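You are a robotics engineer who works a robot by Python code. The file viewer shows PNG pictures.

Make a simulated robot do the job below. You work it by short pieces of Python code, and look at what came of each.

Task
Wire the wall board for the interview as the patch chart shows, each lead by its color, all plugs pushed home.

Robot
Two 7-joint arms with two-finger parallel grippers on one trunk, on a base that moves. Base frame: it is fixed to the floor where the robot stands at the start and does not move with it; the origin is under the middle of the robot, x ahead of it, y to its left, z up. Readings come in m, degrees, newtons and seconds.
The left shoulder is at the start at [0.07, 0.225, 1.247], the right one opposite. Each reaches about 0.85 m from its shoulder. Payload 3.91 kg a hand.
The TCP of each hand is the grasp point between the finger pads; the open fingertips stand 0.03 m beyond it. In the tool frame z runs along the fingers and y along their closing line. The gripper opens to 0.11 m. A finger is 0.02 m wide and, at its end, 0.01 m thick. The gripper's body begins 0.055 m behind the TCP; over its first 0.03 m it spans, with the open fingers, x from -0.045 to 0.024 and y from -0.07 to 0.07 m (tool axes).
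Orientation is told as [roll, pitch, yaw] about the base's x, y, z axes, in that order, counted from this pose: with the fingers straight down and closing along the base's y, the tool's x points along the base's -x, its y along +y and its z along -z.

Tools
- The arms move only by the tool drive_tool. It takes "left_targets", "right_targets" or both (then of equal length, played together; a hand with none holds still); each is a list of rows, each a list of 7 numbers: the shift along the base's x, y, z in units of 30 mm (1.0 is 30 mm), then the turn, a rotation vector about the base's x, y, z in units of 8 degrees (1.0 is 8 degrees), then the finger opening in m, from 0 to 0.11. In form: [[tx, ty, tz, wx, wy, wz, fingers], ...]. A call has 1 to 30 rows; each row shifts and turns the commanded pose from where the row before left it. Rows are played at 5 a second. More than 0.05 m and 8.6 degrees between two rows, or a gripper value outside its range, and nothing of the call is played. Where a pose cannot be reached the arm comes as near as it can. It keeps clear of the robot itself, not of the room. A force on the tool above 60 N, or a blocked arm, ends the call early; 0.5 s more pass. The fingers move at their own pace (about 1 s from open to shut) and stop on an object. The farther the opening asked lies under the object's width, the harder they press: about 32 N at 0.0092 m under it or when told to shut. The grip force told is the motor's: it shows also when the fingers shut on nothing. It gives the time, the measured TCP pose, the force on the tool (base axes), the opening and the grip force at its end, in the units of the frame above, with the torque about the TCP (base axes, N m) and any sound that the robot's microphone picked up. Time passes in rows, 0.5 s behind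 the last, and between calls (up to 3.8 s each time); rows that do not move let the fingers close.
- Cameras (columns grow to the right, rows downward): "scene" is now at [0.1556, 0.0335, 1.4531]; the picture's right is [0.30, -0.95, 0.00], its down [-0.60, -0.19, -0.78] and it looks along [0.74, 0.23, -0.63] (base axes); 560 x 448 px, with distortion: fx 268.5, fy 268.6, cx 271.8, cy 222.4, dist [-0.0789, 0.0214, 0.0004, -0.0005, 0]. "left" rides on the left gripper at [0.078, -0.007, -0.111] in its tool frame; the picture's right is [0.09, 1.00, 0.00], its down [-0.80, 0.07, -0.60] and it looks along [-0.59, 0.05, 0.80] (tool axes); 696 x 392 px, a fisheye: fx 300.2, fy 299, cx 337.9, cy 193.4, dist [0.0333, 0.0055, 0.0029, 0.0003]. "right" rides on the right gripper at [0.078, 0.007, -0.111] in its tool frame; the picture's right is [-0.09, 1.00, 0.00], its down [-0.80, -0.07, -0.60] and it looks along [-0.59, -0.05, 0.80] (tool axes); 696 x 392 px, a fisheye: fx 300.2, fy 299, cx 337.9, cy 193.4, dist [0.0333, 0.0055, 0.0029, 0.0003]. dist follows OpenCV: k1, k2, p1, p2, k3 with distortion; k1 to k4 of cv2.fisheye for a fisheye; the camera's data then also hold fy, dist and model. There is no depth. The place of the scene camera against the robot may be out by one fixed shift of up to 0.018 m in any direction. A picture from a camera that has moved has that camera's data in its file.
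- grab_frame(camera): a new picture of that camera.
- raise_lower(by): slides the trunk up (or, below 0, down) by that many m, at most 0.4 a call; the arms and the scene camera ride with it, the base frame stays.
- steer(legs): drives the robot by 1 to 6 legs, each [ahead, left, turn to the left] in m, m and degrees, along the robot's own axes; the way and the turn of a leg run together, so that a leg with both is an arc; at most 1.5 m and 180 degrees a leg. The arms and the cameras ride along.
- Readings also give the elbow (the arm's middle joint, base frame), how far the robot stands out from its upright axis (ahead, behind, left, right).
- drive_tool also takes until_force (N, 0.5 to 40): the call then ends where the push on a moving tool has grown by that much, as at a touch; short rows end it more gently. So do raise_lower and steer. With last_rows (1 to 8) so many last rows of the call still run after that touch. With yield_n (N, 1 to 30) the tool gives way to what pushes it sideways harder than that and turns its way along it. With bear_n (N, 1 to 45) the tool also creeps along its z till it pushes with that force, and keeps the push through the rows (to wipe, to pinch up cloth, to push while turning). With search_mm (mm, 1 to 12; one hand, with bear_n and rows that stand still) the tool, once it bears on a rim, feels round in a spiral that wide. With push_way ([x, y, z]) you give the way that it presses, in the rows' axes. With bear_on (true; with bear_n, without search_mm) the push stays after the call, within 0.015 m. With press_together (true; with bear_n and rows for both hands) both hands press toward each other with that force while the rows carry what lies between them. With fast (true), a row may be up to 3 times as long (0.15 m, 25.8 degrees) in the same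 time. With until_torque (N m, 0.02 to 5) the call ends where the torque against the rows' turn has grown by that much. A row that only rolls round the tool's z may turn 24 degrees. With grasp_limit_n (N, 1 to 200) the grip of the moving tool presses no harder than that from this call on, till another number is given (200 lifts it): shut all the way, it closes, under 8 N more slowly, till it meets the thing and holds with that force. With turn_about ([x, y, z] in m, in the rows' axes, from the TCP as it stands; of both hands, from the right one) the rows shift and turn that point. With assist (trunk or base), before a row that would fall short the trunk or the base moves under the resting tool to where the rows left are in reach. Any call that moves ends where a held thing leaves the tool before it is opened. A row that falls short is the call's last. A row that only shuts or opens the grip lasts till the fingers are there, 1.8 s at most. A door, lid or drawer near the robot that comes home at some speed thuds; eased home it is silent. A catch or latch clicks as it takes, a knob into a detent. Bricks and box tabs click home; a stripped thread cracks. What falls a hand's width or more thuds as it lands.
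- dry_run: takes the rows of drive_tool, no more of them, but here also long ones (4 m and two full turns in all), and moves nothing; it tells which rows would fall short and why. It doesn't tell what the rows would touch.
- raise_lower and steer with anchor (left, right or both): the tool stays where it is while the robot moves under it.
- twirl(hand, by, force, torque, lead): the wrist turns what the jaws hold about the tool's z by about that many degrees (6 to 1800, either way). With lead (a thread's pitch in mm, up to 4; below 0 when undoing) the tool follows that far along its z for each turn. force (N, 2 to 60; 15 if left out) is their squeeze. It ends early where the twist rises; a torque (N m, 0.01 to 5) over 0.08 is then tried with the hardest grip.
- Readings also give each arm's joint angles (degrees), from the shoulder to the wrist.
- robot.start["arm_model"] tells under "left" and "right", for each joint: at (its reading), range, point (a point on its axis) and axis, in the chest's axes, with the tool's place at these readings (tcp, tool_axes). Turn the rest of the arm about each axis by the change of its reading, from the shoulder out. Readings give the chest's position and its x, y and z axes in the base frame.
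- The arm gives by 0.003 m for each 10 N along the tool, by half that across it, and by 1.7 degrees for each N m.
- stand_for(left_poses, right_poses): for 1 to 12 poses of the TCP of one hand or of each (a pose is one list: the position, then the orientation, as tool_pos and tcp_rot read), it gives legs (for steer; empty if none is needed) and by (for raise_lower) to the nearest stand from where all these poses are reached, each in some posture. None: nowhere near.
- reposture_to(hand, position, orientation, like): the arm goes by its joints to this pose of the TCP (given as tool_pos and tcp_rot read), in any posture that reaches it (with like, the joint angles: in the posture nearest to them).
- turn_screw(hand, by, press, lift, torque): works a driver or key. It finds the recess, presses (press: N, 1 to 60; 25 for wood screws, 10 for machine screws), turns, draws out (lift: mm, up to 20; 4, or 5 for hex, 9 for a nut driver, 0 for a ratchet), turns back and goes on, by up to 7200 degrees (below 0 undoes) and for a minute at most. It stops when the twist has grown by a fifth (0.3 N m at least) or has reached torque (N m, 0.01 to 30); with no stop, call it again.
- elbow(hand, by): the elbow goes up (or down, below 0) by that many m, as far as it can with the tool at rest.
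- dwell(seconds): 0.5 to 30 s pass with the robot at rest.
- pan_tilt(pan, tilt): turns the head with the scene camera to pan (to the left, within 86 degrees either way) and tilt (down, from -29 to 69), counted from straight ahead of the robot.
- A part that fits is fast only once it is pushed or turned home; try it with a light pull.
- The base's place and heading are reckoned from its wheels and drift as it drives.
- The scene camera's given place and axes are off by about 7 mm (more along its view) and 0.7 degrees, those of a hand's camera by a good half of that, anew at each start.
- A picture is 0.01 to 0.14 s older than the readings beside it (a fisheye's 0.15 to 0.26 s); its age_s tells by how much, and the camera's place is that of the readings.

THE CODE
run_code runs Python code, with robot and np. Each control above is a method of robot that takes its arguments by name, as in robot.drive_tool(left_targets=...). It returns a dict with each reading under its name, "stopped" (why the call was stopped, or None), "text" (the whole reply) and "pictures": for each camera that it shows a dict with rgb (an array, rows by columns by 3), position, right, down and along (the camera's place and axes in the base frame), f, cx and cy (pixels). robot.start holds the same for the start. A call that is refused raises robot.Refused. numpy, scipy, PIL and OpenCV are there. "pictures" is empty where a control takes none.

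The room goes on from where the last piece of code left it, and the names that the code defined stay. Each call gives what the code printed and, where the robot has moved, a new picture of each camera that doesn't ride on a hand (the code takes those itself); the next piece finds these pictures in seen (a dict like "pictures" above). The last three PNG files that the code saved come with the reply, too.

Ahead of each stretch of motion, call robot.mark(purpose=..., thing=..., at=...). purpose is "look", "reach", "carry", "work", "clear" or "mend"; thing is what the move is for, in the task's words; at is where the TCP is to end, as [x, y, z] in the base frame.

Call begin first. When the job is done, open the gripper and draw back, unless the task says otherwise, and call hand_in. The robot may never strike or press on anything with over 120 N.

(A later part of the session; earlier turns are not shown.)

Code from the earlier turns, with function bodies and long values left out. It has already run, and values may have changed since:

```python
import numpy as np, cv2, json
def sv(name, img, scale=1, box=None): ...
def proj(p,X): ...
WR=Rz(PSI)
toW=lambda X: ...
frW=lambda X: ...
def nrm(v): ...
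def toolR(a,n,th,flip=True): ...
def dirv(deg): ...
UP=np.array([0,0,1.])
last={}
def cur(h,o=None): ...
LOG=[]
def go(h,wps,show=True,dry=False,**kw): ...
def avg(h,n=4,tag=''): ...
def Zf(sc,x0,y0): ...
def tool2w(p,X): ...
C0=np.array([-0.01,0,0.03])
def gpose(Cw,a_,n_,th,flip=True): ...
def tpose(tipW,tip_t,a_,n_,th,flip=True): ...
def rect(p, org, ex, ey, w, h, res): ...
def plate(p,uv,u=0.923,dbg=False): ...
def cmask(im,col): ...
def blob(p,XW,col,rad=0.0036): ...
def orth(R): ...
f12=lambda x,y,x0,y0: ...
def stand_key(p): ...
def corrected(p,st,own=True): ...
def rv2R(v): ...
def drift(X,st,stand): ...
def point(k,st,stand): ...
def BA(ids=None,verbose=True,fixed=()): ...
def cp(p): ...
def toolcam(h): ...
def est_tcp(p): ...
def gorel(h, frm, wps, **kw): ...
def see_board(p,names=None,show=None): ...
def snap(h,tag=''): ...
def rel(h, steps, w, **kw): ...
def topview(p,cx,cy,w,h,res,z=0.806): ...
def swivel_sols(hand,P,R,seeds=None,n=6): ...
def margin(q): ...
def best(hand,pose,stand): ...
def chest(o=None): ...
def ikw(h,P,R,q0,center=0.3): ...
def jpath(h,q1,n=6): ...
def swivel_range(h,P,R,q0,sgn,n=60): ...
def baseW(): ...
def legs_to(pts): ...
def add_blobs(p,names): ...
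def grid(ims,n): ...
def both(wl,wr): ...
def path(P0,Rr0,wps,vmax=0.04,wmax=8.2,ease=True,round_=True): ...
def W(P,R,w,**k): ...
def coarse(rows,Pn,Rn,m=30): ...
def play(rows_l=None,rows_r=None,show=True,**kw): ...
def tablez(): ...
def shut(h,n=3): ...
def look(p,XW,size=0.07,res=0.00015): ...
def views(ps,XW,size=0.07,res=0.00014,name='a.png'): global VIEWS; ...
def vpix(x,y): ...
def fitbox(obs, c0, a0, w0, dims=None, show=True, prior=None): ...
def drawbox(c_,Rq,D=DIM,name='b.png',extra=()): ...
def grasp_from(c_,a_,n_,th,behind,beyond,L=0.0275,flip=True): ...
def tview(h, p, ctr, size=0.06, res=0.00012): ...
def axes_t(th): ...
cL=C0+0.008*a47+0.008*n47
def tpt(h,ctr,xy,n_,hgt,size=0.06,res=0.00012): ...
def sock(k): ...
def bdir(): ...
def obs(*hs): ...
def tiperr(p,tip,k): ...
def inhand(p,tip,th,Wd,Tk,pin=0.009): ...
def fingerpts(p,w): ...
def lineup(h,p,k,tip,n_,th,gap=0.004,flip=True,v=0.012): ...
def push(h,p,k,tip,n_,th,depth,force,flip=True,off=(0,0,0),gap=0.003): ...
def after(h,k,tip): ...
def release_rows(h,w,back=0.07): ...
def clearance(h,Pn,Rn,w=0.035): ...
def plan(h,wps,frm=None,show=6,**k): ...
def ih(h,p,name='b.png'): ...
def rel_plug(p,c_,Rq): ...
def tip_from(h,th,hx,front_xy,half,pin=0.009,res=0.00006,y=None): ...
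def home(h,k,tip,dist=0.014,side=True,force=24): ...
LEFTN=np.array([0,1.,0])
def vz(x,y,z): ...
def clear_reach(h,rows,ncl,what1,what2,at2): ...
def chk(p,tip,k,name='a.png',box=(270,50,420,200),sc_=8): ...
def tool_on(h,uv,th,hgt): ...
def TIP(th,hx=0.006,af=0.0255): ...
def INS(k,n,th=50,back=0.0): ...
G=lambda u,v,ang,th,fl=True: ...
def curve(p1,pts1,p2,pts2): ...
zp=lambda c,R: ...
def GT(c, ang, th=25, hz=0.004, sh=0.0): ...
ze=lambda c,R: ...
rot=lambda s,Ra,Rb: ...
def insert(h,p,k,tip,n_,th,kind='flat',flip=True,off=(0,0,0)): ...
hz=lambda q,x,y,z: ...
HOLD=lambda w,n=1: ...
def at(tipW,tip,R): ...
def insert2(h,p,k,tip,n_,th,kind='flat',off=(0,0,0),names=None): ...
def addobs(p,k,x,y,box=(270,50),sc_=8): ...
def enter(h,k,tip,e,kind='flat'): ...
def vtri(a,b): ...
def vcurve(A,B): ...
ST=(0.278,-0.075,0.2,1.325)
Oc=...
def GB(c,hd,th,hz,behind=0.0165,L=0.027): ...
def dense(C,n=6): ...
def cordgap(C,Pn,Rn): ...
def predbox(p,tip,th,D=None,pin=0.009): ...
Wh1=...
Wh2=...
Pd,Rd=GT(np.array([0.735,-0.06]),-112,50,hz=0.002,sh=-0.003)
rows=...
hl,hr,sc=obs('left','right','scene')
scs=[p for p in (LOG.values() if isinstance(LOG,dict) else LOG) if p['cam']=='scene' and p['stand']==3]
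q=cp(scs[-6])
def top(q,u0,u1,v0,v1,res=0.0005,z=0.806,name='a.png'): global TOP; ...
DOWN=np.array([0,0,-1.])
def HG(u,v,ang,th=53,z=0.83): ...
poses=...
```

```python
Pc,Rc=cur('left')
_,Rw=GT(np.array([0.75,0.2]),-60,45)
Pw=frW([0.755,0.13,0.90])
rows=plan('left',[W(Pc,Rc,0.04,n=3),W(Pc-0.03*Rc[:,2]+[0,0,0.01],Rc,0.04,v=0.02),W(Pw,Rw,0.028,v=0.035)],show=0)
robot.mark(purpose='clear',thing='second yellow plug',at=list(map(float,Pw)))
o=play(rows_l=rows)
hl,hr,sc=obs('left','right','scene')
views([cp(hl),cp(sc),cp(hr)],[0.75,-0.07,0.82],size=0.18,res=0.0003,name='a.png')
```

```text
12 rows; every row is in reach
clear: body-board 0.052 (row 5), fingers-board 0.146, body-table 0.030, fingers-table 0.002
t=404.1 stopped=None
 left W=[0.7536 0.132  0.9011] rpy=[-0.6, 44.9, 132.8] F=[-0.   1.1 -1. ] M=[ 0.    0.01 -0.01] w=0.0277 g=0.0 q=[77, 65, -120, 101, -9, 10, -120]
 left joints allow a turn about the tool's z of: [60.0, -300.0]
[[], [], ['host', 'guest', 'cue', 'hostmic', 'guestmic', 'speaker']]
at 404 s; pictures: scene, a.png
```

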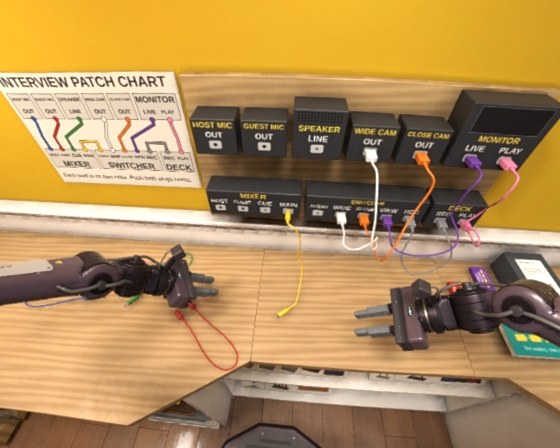

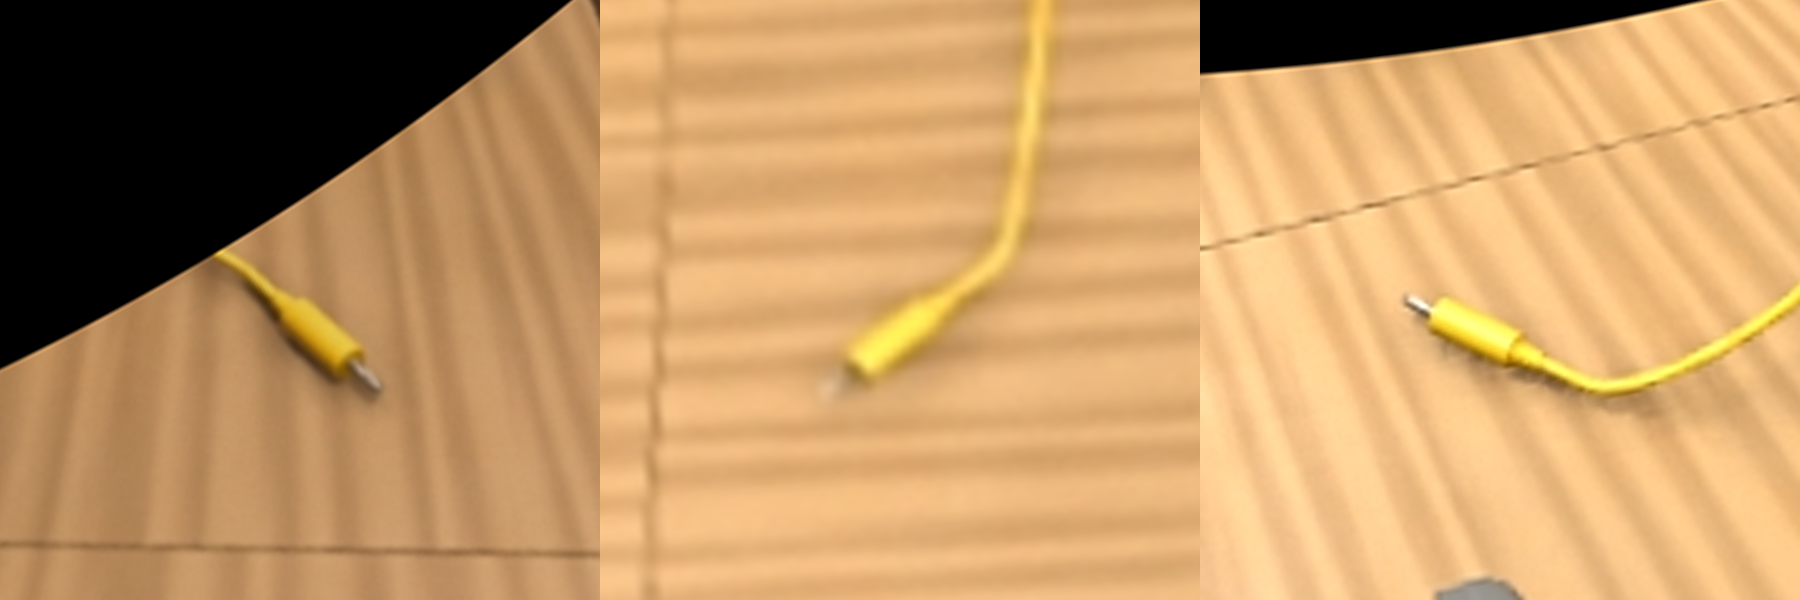

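```python
print(vtri((380,389),(1406,298)),vtri((347,366),(1437,313)),vtri((290,312),(1516,348)))
f1=vz(1437,313,0.8058); r1=vz(1516,348,0.8058); t1=vz(1406,298,0.8058); print(f1,r1,t1)
ax=nrm(t1-r1); hdB=np.degrees(np.arctan2(ax[1],ax[0])); cB=f1-ax*0.014; print(hdB,cB)
Yc=vcurve([(1540,362),(1600,389),(1660,378),(1720,347),(1795,298)],[(945,303),(975,280),(1005,255),(1020,200),(1030,120),(1042,10)])
for yaw in (100,108,115,122,128):
    P,R=GB(cB,yaw,53,0.0005,L=0.028); print(yaw,best('right',(P,R),ST),'wrist',toW(P-0.19*R[:,2]).round(3)); print(((frW(Yc)-P)@R).round(3))
```

```text
(array([ 0.7262, -0.0475,  0.8057]), np.float64(0.3)) (array([ 0.7347, -0.0566,  0.8054]), np.float64(0.6)) (array([ 0.7527, -0.0788,  0.8062]), np.float64(0.4))
[ 0.734  -0.0569  0.8058] [ 0.7523 -0.0785  0.8058] [ 0.7267 -0.0476  0.8058]
129.7262500083053 [ 0.7429 -0.0677  0.8058]
[404.  82.] [ 0.757 -0.086  0.806] 0.0
[418.  91.] [ 0.771 -0.101  0.805] 0.0
[433.  91.] [ 0.787 -0.107  0.81 ] 0.0
[449.  87.] [ 0.804 -0.109  0.82 ] 0.1
[470.  78.] [ 0.823 -0.112  0.837] 0.1
100 (32, [64, 26, -114, 64, -17, 37, -140]) wrist [ 0.773 -0.237  0.941]
[[-0.017  0.011  0.013]
 [-0.028  0.022 -0.   ]
 [-0.029  0.037 -0.011]
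 [-0.024  0.053 -0.021]
 [-0.014  0.072 -0.036]]
108 (25, [67, 20, -122, 58, -15, 46, -140]) wrist [ 0.796 -0.231  0.941]
[[-0.018  0.008  0.011]
 [-0.03   0.016 -0.002]
 [-0.032  0.03  -0.014]
 [-0.028  0.045 -0.026]
 [-0.02   0.063 -0.043]]
115 (18, [69, 14, -129, 51, -10, 54, -138]) wrist [ 0.816 -0.224  0.941]
[[-0.018  0.005  0.011]
 [-0.031  0.011 -0.004]
 [-0.034  0.023 -0.017]
 [-0.031  0.037 -0.03 ]
 [-0.024  0.054 -0.049]]
122 (10, [69, 8, -137, 44, -2, 63, -134]) wrist [ 0.834 -0.214  0.941]
[[-0.018  0.002  0.01 ]
 [-0.031  0.006 -0.004]
 [-0.035  0.017 -0.019]
 [-0.033  0.029 -0.034]
 [-0.028  0.045 -0.054]]
128 (4, [67, 4, -143, 35, 7, 70, -128]) wrist [ 0.849 -0.203  0.941]
[[-0.018 -0.     0.01 ]
 [-0.031  0.002 -0.005]
 [-0.036  0.011 -0.02 ]
 [-0.035  0.022 -0.036]
 [-0.03   0.036 -0.057]]
at 404 s; pictures: none, as the robot has not moved
```

```python
cg=cB-ax*0.002
Pg,Rg=gpose(np.r_[cg[:2],tablez()+0.0005]-dirv(110)*0.0005,dirv(110),UP,53)
_,Rp=gpose(np.r_[cg[:2],0.82],dirv(103),UP,53)
Cg=Pg+Rg@C0
pre=Cg+frW([-0.004,-0.012,0.022])-Rp@C0
_,Rq_=gpose(np.r_[cg[:2],0.82],dirv(90),UP,53)
wps=[W(Cg+frW([-0.035,-0.05,0.045])-Rq_@C0,Rq_,0.032),W(pre,Rp,0.032,v=0.02)]
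rows=plan('right',wps,show=3); _,Pn,Rn=path(*cur('right'),wps+[W(Pg,Rg,0.032,v=0.008)]); print(cordgap(Oc,Pn,Rn),cordgap(Wh2,Pn,Rn),cordgap(Yc[2:],Pn,Rn))
robot.mark(purpose='reach',thing='second yellow plug',at=list(map(float,Pg)))
o=play(rows_r=rows+HOLD(0.032))
hl,hr,sc=obs('left','right','scene')
views([cp(hl),cp(sc),cp(hr)],cB,size=0.09,res=0.00015,name='a.png')
```

```text
7 rows; every row is in reach
clear: body-board 0.081 (row 7), fingers-board 0.175, body-table 0.046, fingers-table 0.023
0 [  32   73  -61  110  -40   23 -147] 0.0 elb [ 0.41 -0.59  1.24]
3 [  42   53  -75   95  -38   18 -150] 0.0 elb [ 0.48 -0.53  1.18]
6 [  56   36  -94   75  -35   28 -152] 0.0 elb [ 0.56 -0.46  1.18]
7 [  61   29 -101   67  -34   35 -152] 0.0 elb [ 0.58 -0.43  1.19]
[0.054 0.045 0.05  0.059 0.044 0.018 0.    0.    0.002 0.009 0.015] [0.094 0.079 0.074 0.071 0.067 0.049 0.035 0.032 0.033 0.034 0.033] [0.2   0.161 0.123 0.087 0.058 0.044 0.036 0.032 0.027 0.018 0.01 ]
t=406.7 stopped=None
 right W=[ 0.7447 -0.0995  0.8481] rpy=[-0.2, 53.4, -64.0] F=[ 0.2 -0.1  0.4] M=[ 0.02 -0.03 -0.02] w=0.0318 g=0.1 q=[51, 29, -83, 64, -50, 28, -165]
 right joints allow a turn about the tool's z of: [360.0, -60.0]
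[[], [], ['host', 'guest', 'hostmic', 'guestmic', 'speaker']]
at 407 s; pictures: scene, a.png
```

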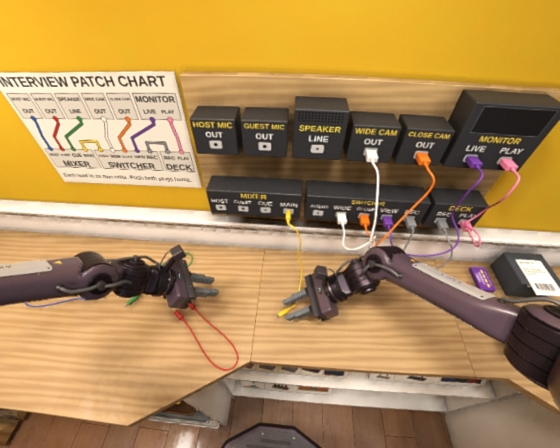

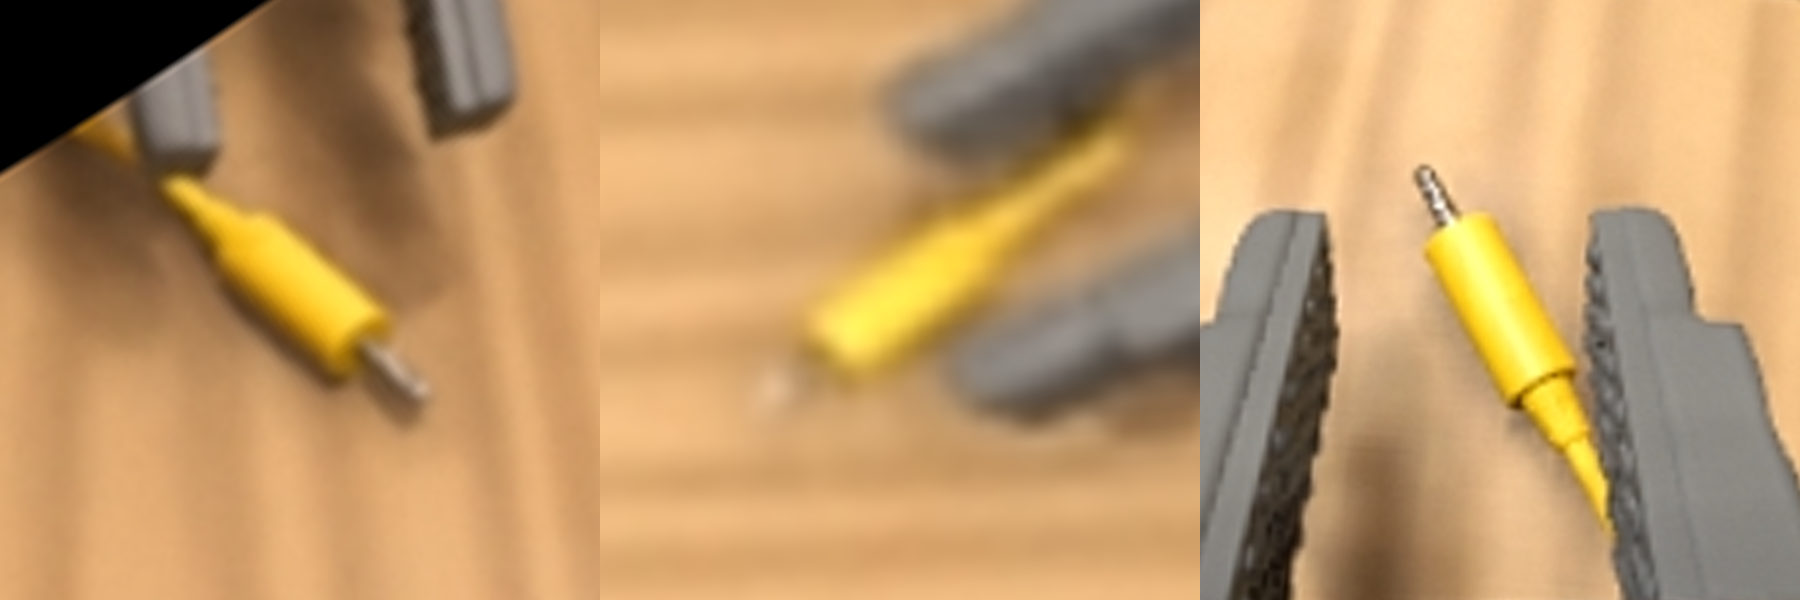

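```python
sv('b.png',sc['rgb'],7,(300,140,470,300)); sv('c.png',scs[-1]['rgb'],7,(300,140,470,300))
f1=vz(1456,229,0.8058); r1=vz(1543,392,0.8058); t1=vz(1421,166,0.8058); print(f1,r1,t1)
ax=nrm(t1-r1); hdB=np.degrees(np.arctan2(ax[1],ax[0])); cB=f1-ax*0.014; print(hdB,cB); print(toW(last['right_elbow']))
```

```text
[ 0.7339 -0.0575  0.8058] [ 0.7522 -0.0808  0.8058] [ 0.726  -0.0478  0.8058]
128.40697991905327 [ 0.7426 -0.0684  0.8058]
[ 0.5601 -0.4296  1.1592]
at 407 s; pictures: b.png, c.png
```

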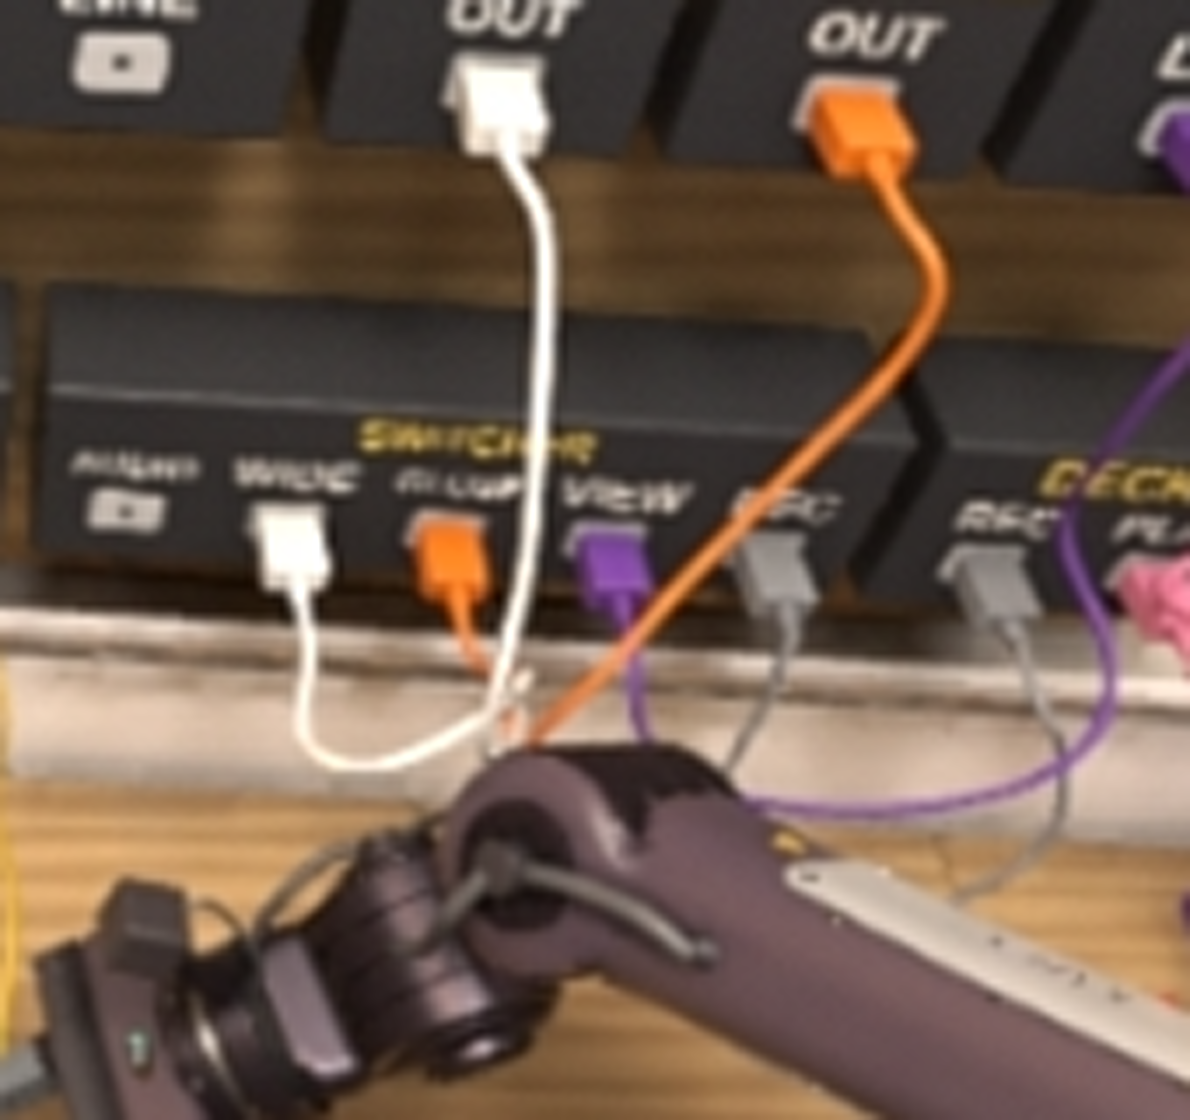

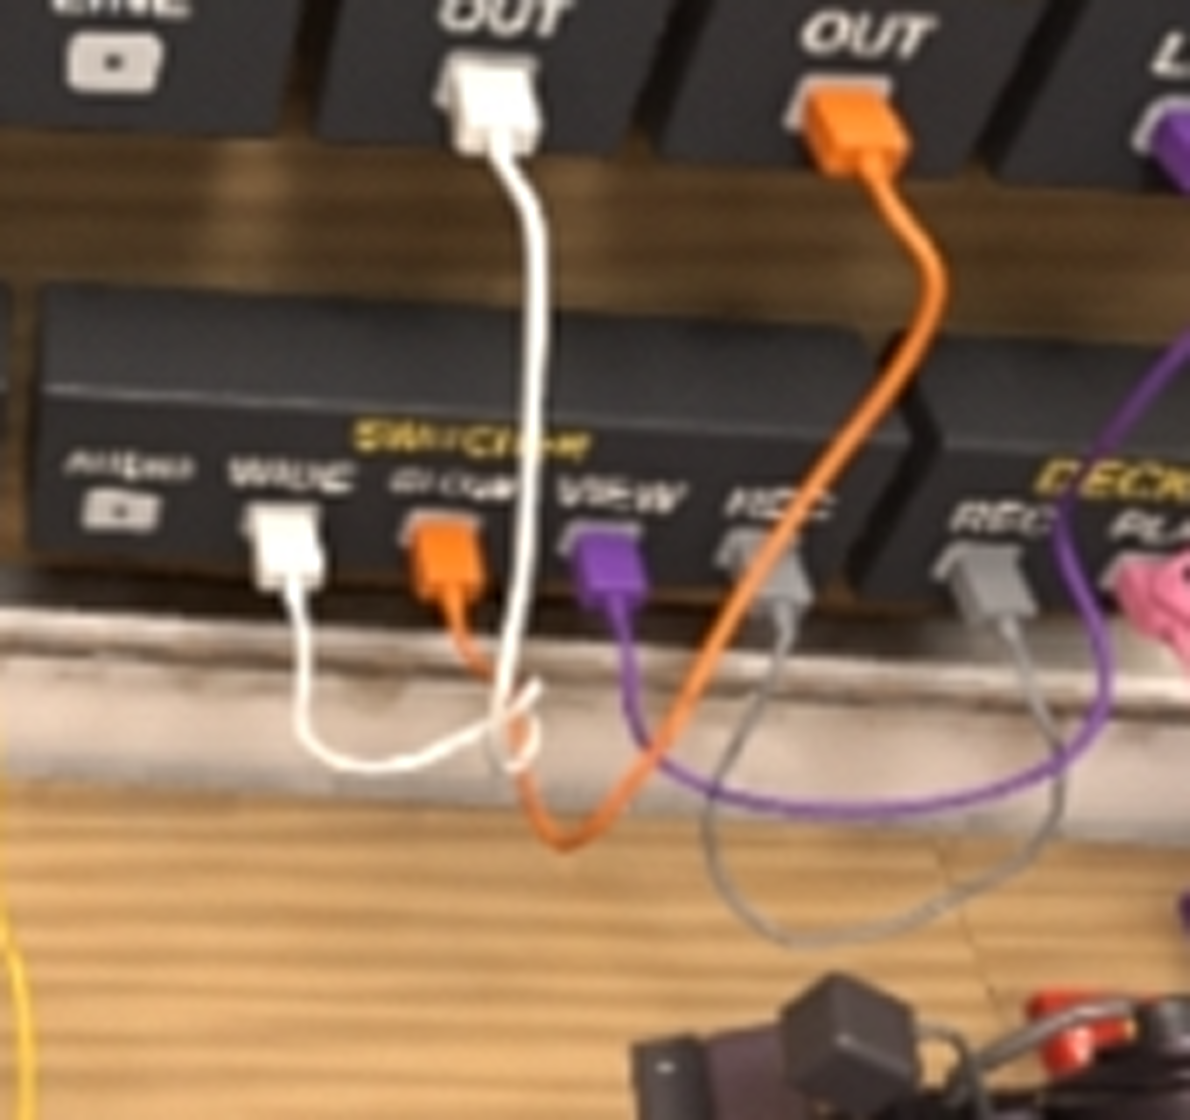

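```python
cg=cB-ax*0.002
Pg,Rg=gpose(np.r_[cg[:2],tablez()+0.0003]-dirv(107)*0.0008,dirv(107),UP,53)
Pe,Re=est_tcp(hr)
rows=path(Pe,Re,[W(Pg+frW([0,-0.002,0.012]),Rg,0.032,v=0.012),W(Pg,Rg,0.032,v=0.006)])[0]
o=play(rows_r=rows+HOLD(0.032))
hl,hr,sc=obs('left','right','scene')
views([cp(hl),cp(sc),cp(hr)],cB,size=0.09,res=0.00015,name='a.png'); Pe,Re=est_tcp(hr); print('C0 z',toW(Pe+Re@C0)[2]-tablez())
```

```text
t=408.1 stopped=None
 right W=[ 0.7491 -0.0873  0.8278] rpy=[0.0, 52.9, -59.4] F=[-0.6 -0.2  0.2] M=[-0.02  0.07  0.03] w=0.0318 g=0.1 q=[56, 22, -93, 55, -47, 35, -166]
 right joints allow a turn about the tool's z of: [360.0, -60.0]
[[], [], ['host', 'guest', 'cue', 'hostmic', 'guestmic', 'speaker']]
C0 z 0.0010943474233916506
at 408 s; pictures: scene, a.png
```

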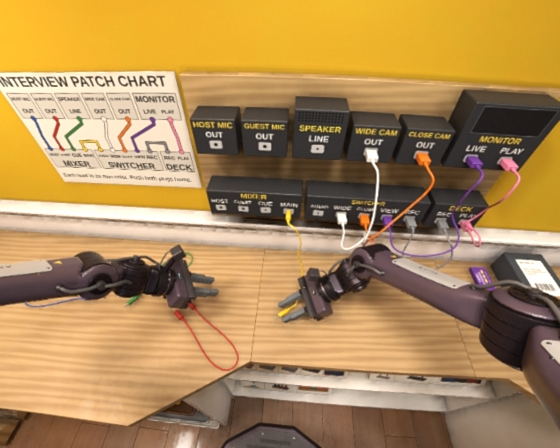

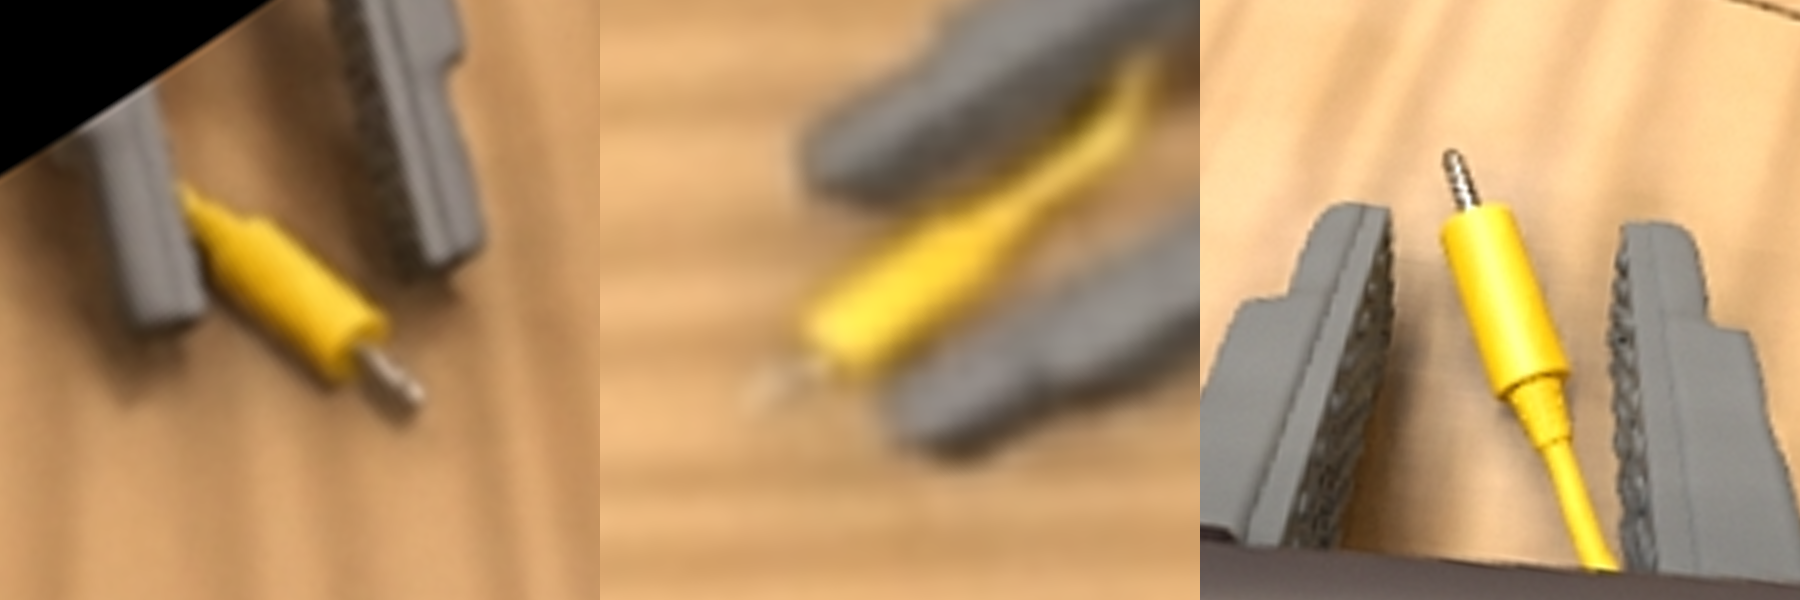

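```python
o=play(rows_r=[[0,0,-0.0009/0.03,0,0,0,0.0]]+HOLD(0.0,4))
hl,hr,sc=obs('left','right','scene')
views([cp(hl),cp(sc),cp(hr)],cB,size=0.09,res=0.00015,name='a.png'); ih('right',hr); Pe,Re=est_tcp(hr); print('C0 z',toW(Pe+Re@C0)[2]-tablez())
```

```text
t=409.9 stopped=None
 right W=[ 0.7495 -0.087   0.8275] rpy=[0.0, 52.8, -59.5] F=[0.4 0.4 2.6] M=[ 0.11 -0.02 -0.01] w=0.0104 g=32.7 q=[57, 22, -95, 55, -44, 37, -164]
 right joints allow a turn about the tool's z of: [360.0, -60.0]
[[], [], ['guest', 'hostmic', 'guestmic', 'speaker']]
C0 z 0.0007783793451348053
at 410 s; pictures: scene, a.png, b.png
```

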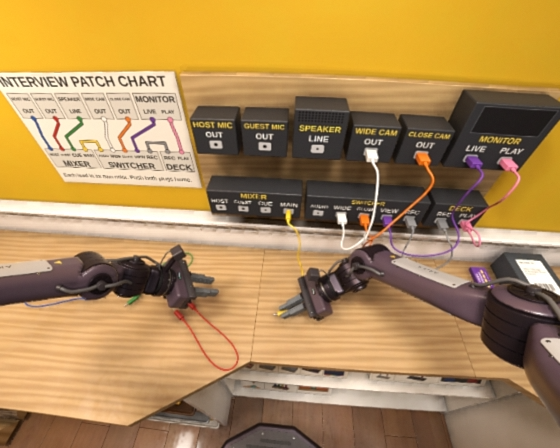

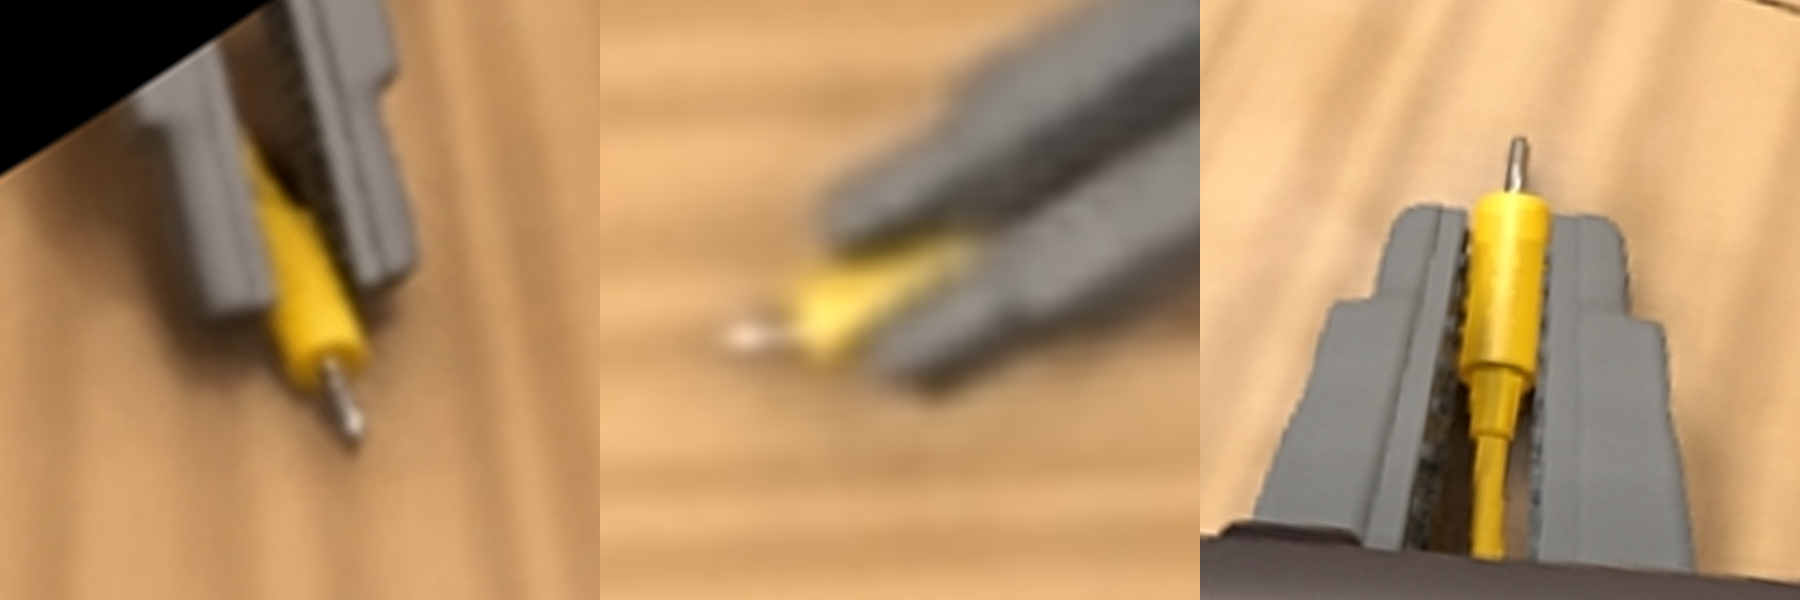

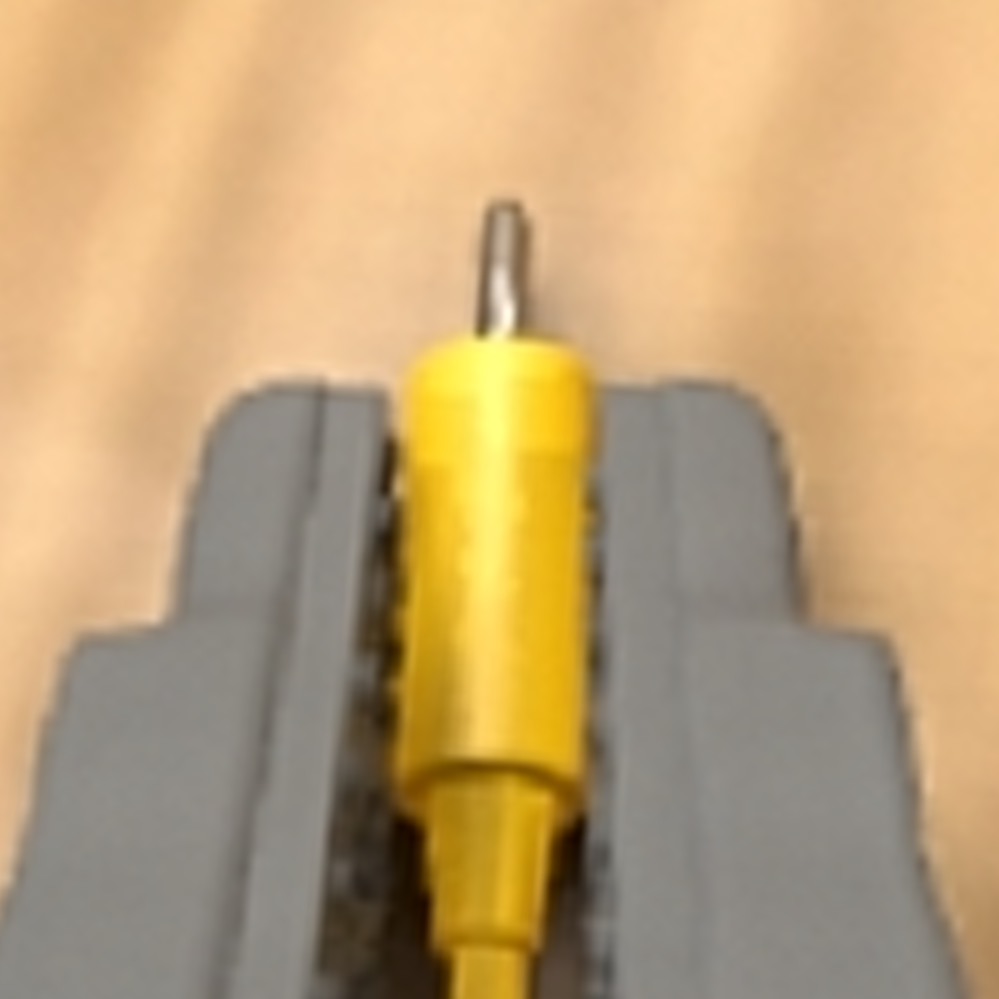

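```python
print(vtri((355,438),(1520,139)),vtri((330,367),(1515,203)))
Pe,Re=est_tcp(hr); a_,n_=axes_t(52.8)
for X in (vtri((355,438),(1520,139))[0],vtri((330,367),(1515,203))[0]):
    x=Re.T@(frW(X)-Pe)-C0; print(x@a_,x@n_,x[1])
for xy in ((507,203),(500,358),(488,795)):
    X=tpt('right',cL,xy,n_,0.0052,0.06,0.00006); print((X-C0)@a_,X[1])
thB=52.8; tipB=tpt('right',cL,(507,203),n_,0.0050,0.06,0.00006); print(tipB)
k='audio'; aW=bdir()
for roll in (0,15,25):
    nB=np.cos(np.radians(roll))*UP+np.sin(np.radians(roll))*LEFTN
    P2,R1=tpose(sock(k)+0.014*aW,tipB,aW,nB,thB); print(roll,best('right',(P2,R1),ST),cordgap(Wh1,[P2],[R1]),cordgap(Wh2,[P2],[R1]))
```

```text
(array([ 0.7351, -0.041 ,  0.8054]), np.float64(0.3)) (array([ 0.7387, -0.0531,  0.8072]), np.float64(0.7))
0.030332531760845383 0.004262780344610724 -5.6348420318595585e-05
0.01779998597850426 0.006107157927328494 -0.0001955260929818969
0.029982575064783856 0.00020963695632786675
0.018629362603911914 -0.00013028449123367834
-0.010295711583315277 -0.0005437997498673975
[0.0122 0.0002 0.051 ]
0 (41, [58, 34, -72, 103, -41, -66, -67]) [0.031] [0.029]
15 (36, [56, 26, -69, 98, -48, -79, -76]) [0.047] [0.033]
25 (28, [55, 23, -70, 95, -43, -87, -88]) [0.055] [0.036]
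at 410 s; pictures: none, as the robot has not moved
```

```python
nB=np.cos(np.radians(8))*UP+np.sin(np.radians(8))*LEFTN
P1,R1=tpose(sock(k)-0.018*aW,tipB,aW,nB,thB)
RY=lambda yaw,th=thB: WR@toolR(dirv(yaw),UP,th)
wps=[W(*at([0.732,-0.04,0.822],tipB,RY(92)),0,v=0.02),W(*at([0.755,-0.055,0.91],tipB,RY(48)),0),W(*at([0.79,-0.125,1.015],tipB,R1),0),W(*at(sock(k)-0.045*aW,tipB,R1),0,v=0.03),W(P1,R1,0,v=0.014)]
rows=plan('right',wps,frm=(Pe,Re),show=4); _,Pn,Rn=path(Pe,Re,wps); print(cordgap(Oc,Pn,Rn),cordgap(Wh1,Pn,Rn),cordgap(Wh2,Pn,Rn))
```

```text
18 rows; every row is in reach
clear: body-board 0.074 (row 0), fingers-board 0.036, body-table 0.024, fingers-table 0.001
0 [  60   22 -103   56  -37   40 -157] 0.0 elb [ 0.6  -0.4   1.18]
4 [  50   44  -92   94  -17    5 -133] 0.0 elb [ 0.53 -0.49  1.18]
8 [  39   49  -84  115   -3  -33 -122] 0.0 elb [ 0.49 -0.52  1.16]
12 [  52   41  -95  123   18  -76 -116] 0.0 elb [ 0.54 -0.48  1.17]
16 [  43   34  -68  115   -6  -84 -108] 0.0 elb [ 0.53 -0.46  1.14]
18 [  43   32  -64  110  -18  -81 -101] 0.0 elb [ 0.54 -0.44  1.14]
[0.015 0.01  0.029 0.05  0.077 0.102 0.112 0.116 0.117 0.121 0.121 0.122 0.128 0.137 0.129 0.115 0.101 0.096 0.094] [0.031 0.023 0.034 0.056 0.075 0.094 0.102 0.1   0.099 0.098 0.095 0.093 0.096 0.102 0.093 0.07  0.052 0.046 0.042] [0.037 0.037 0.044 0.055 0.07  0.077 0.075 0.077 0.078 0.074 0.072 0.076 0.077 0.066 0.051 0.038 0.031 0.029 0.028]
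at 410 s; pictures: scene
```

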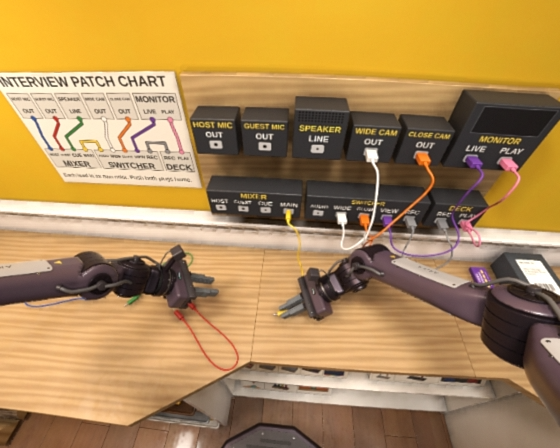

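```python
robot.mark(purpose='carry',thing='second yellow plug to SWITCHER AUDIO',at=list(map(float,P1)))
o=play(rows_r=rows[:4])
sc=snap('scene'); sv('b.png',sc['rgb'],6,(260,140,470,340))
```

```text
t=411.4 stopped=None
 right W=[ 0.7292 -0.0891  0.8754] rpy=[0.1, 52.6, -91.4] F=[ 0.3 -0.6  0.1] M=[-0.01 -0.02  0.03] w=0.0104 g=32.1 q=[42, 44, -81, 94, -24, 3, -138]
 right joints allow a turn about the tool's z of: [360.0, -70.0]
at 411 s; pictures: scene, b.png
```

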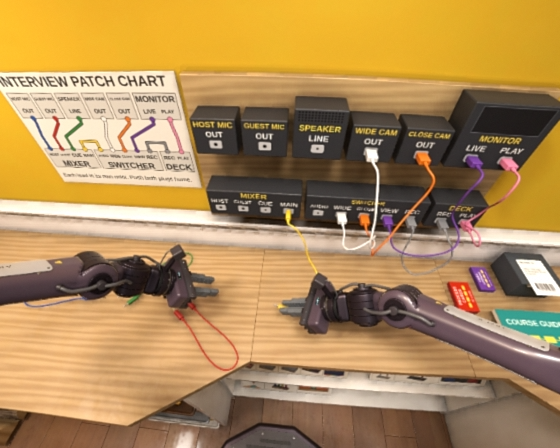

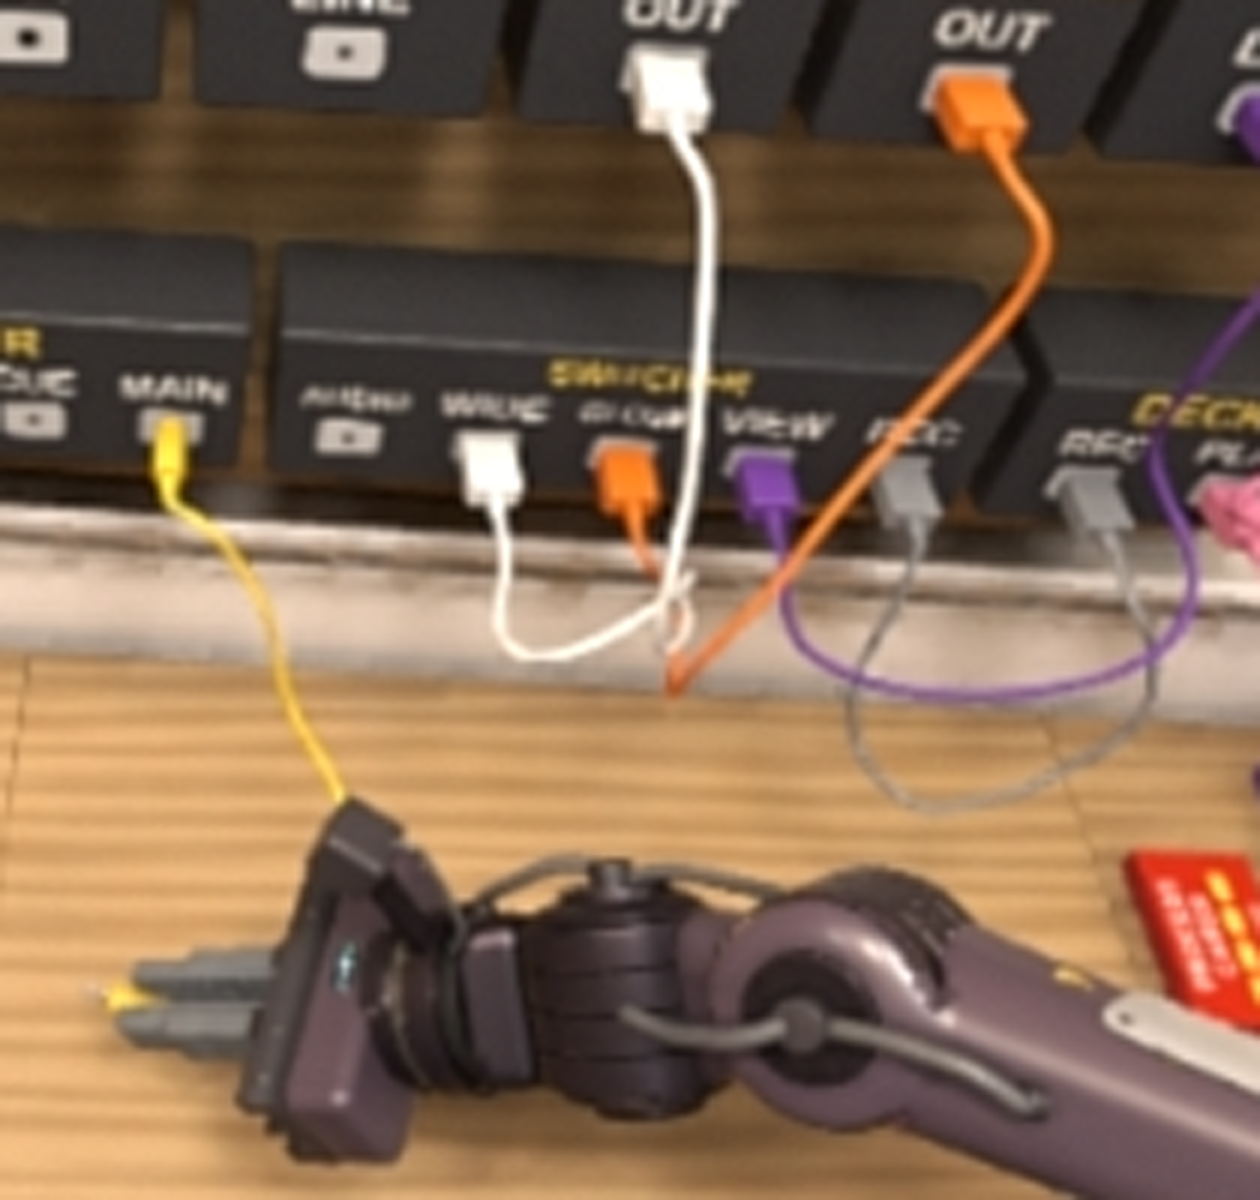

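```python
o=play(rows_r=rows[4:]+HOLD(0.0))
hr,hl,sc=obs('right','left','scene'); print(tiperr(hr,tipB,k)); chk(hr,tipB,k)
Pe,Re=est_tcp(hr); views([cp(hr),cp(sc),cp(hl)],toW(Pe+Re@tipB)-0.015*aW,size=0.08,name='b.png')
```

```text
t=414.6 stopped=None
 right W=[ 0.839  -0.1355  1.0534] rpy=[13.3, 51.9, -155.5] F=[ 0.7 -0.6  0.2] M=[ 0.    0.   -0.03] w=0.0104 g=31.7 q=[39, 29, -69, 110, 33, -81, -148]
 right joints allow a turn about the tool's z of: [170.0, -190.0]
[['host', 'guest', 'cue', 'audio'], [], ['guest', 'hostmic', 'guestmic', 'speaker']]
[-0.0197 -0.0005 -0.0028]
at 415 s; pictures: scene, a.png, b.png
```

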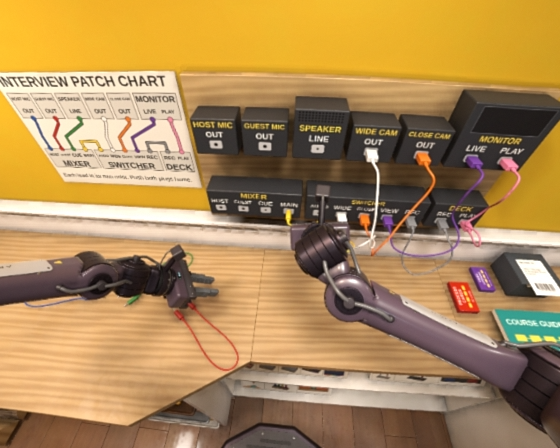

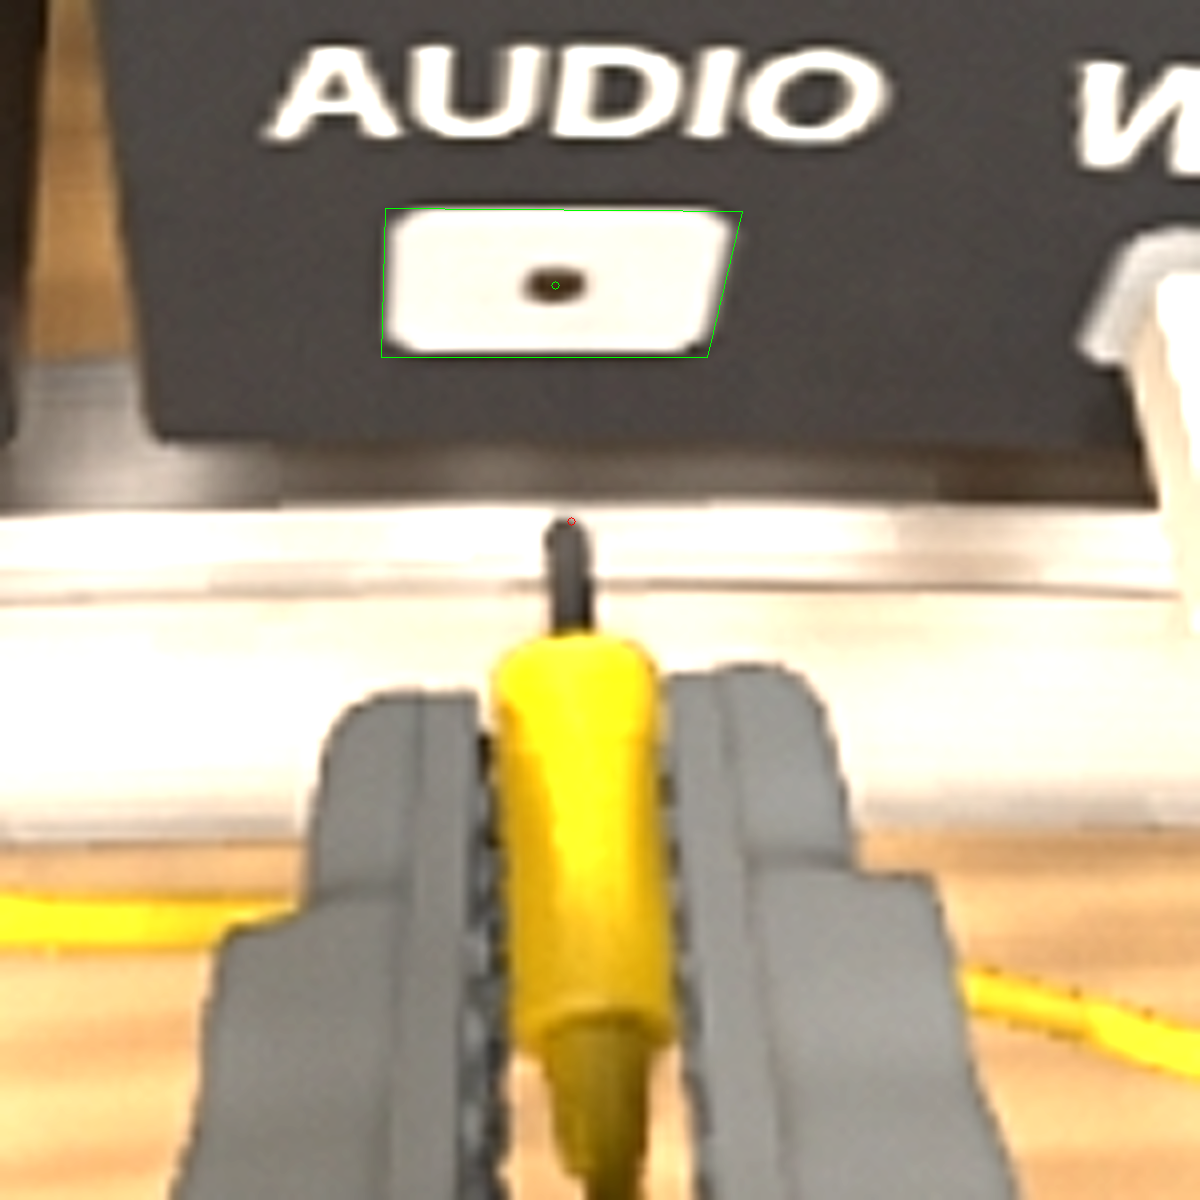

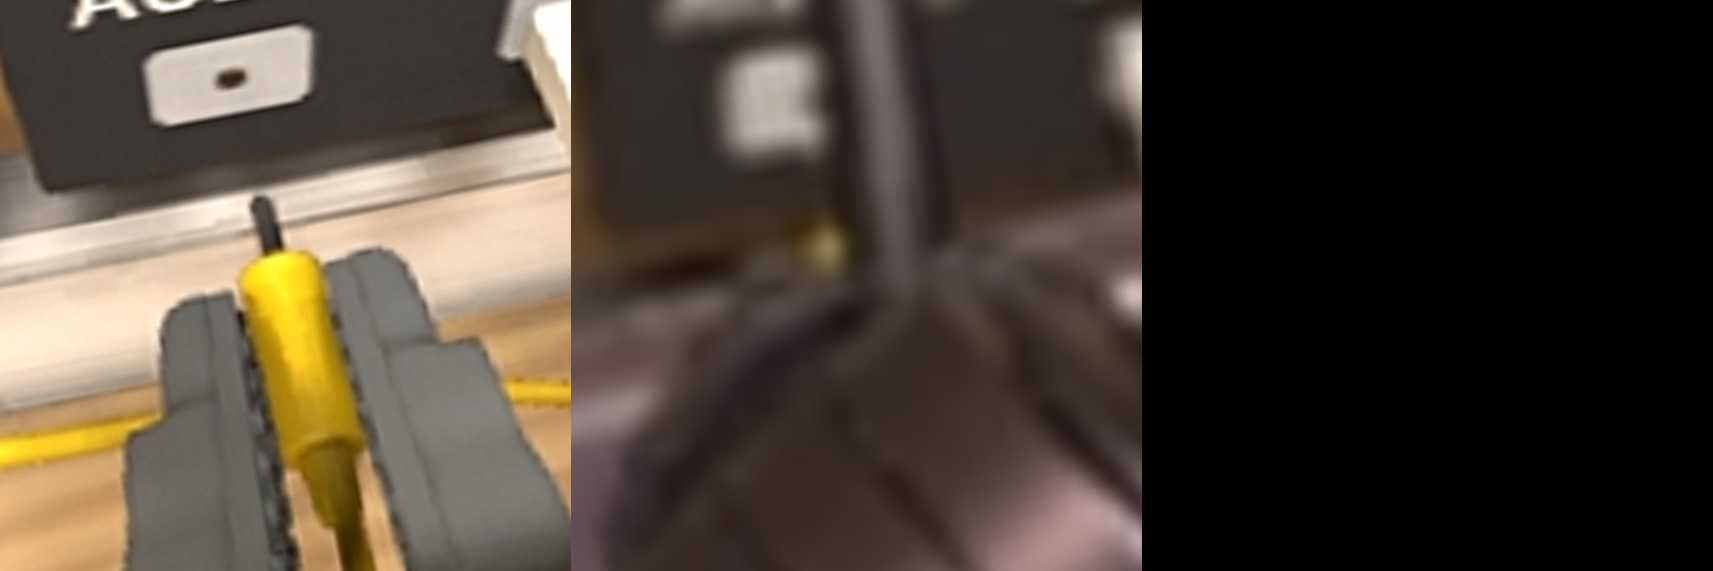

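```python
tipB=tpt('right',cL,(501,203),n_,0.0045,0.06,0.00006); print(tipB)
hr=insert2('right',hr,k,tipB,nB,thB,kind='mini')
```

```text
[ 0.012  -0.0002  0.0515]
lined up [-0.0055 -0.0002  0.0011]
t=418.2 stopped=stopped in row 10 (right hand): the force on the tool changed by as much as was asked; the commanded pose now lies on the row's line, as far along as the tool got
 right W=[ 0.8642 -0.1342  1.0566] rpy=[13.6, 51.8, -155.3] F=[-2.4 -0.1 -0.7] M=[ 0.03  0.07 -0.01] w=0.0104 g=32.1 q=[36, 25, -62, 105, 29, -78, -149]
 right joints allow a turn about the tool's z of: [140.0, -180.0] | stopped in row 10 (right hand): the force on the tool changed by as much as was asked; the commanded pose now lies on the row's line, as far along as the tool got
['host', 'guest', 'cue']
tip err [ 0.0067  0.0001 -0.0002]
t=420.1 stopped=None
 right W=[ 0.8702 -0.135   1.0562] rpy=[13.0, 51.4, -156.1] F=[-20.6  -3.6  -1.5] M=[-0.08  0.32 -0.16] w=0.0104 g=32.2 q=[36, 24, -60, 103, 22, -78, -145]
 right joints allow a turn about the tool's z of: [130.0, -180.0] | heard: snap
t=421.0 stopped=None
 right W=[ 0.8698 -0.136   1.0552] rpy=[12.9, 52.4, -155.9] F=[ 4.4 -1.5 -0.8] M=[-0.01 -0.15  0.  ] w=0.0104 g=32.2 q=[37, 26, -62, 105, 24, -78, -144]
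 right joints allow a turn about the tool's z of: [140.0, -180.0]
['host', 'guest', 'cue']
tip err [ 0.013  -0.0003 -0.0001]
at 421 s; pictures: scene, b.png, a.png
```

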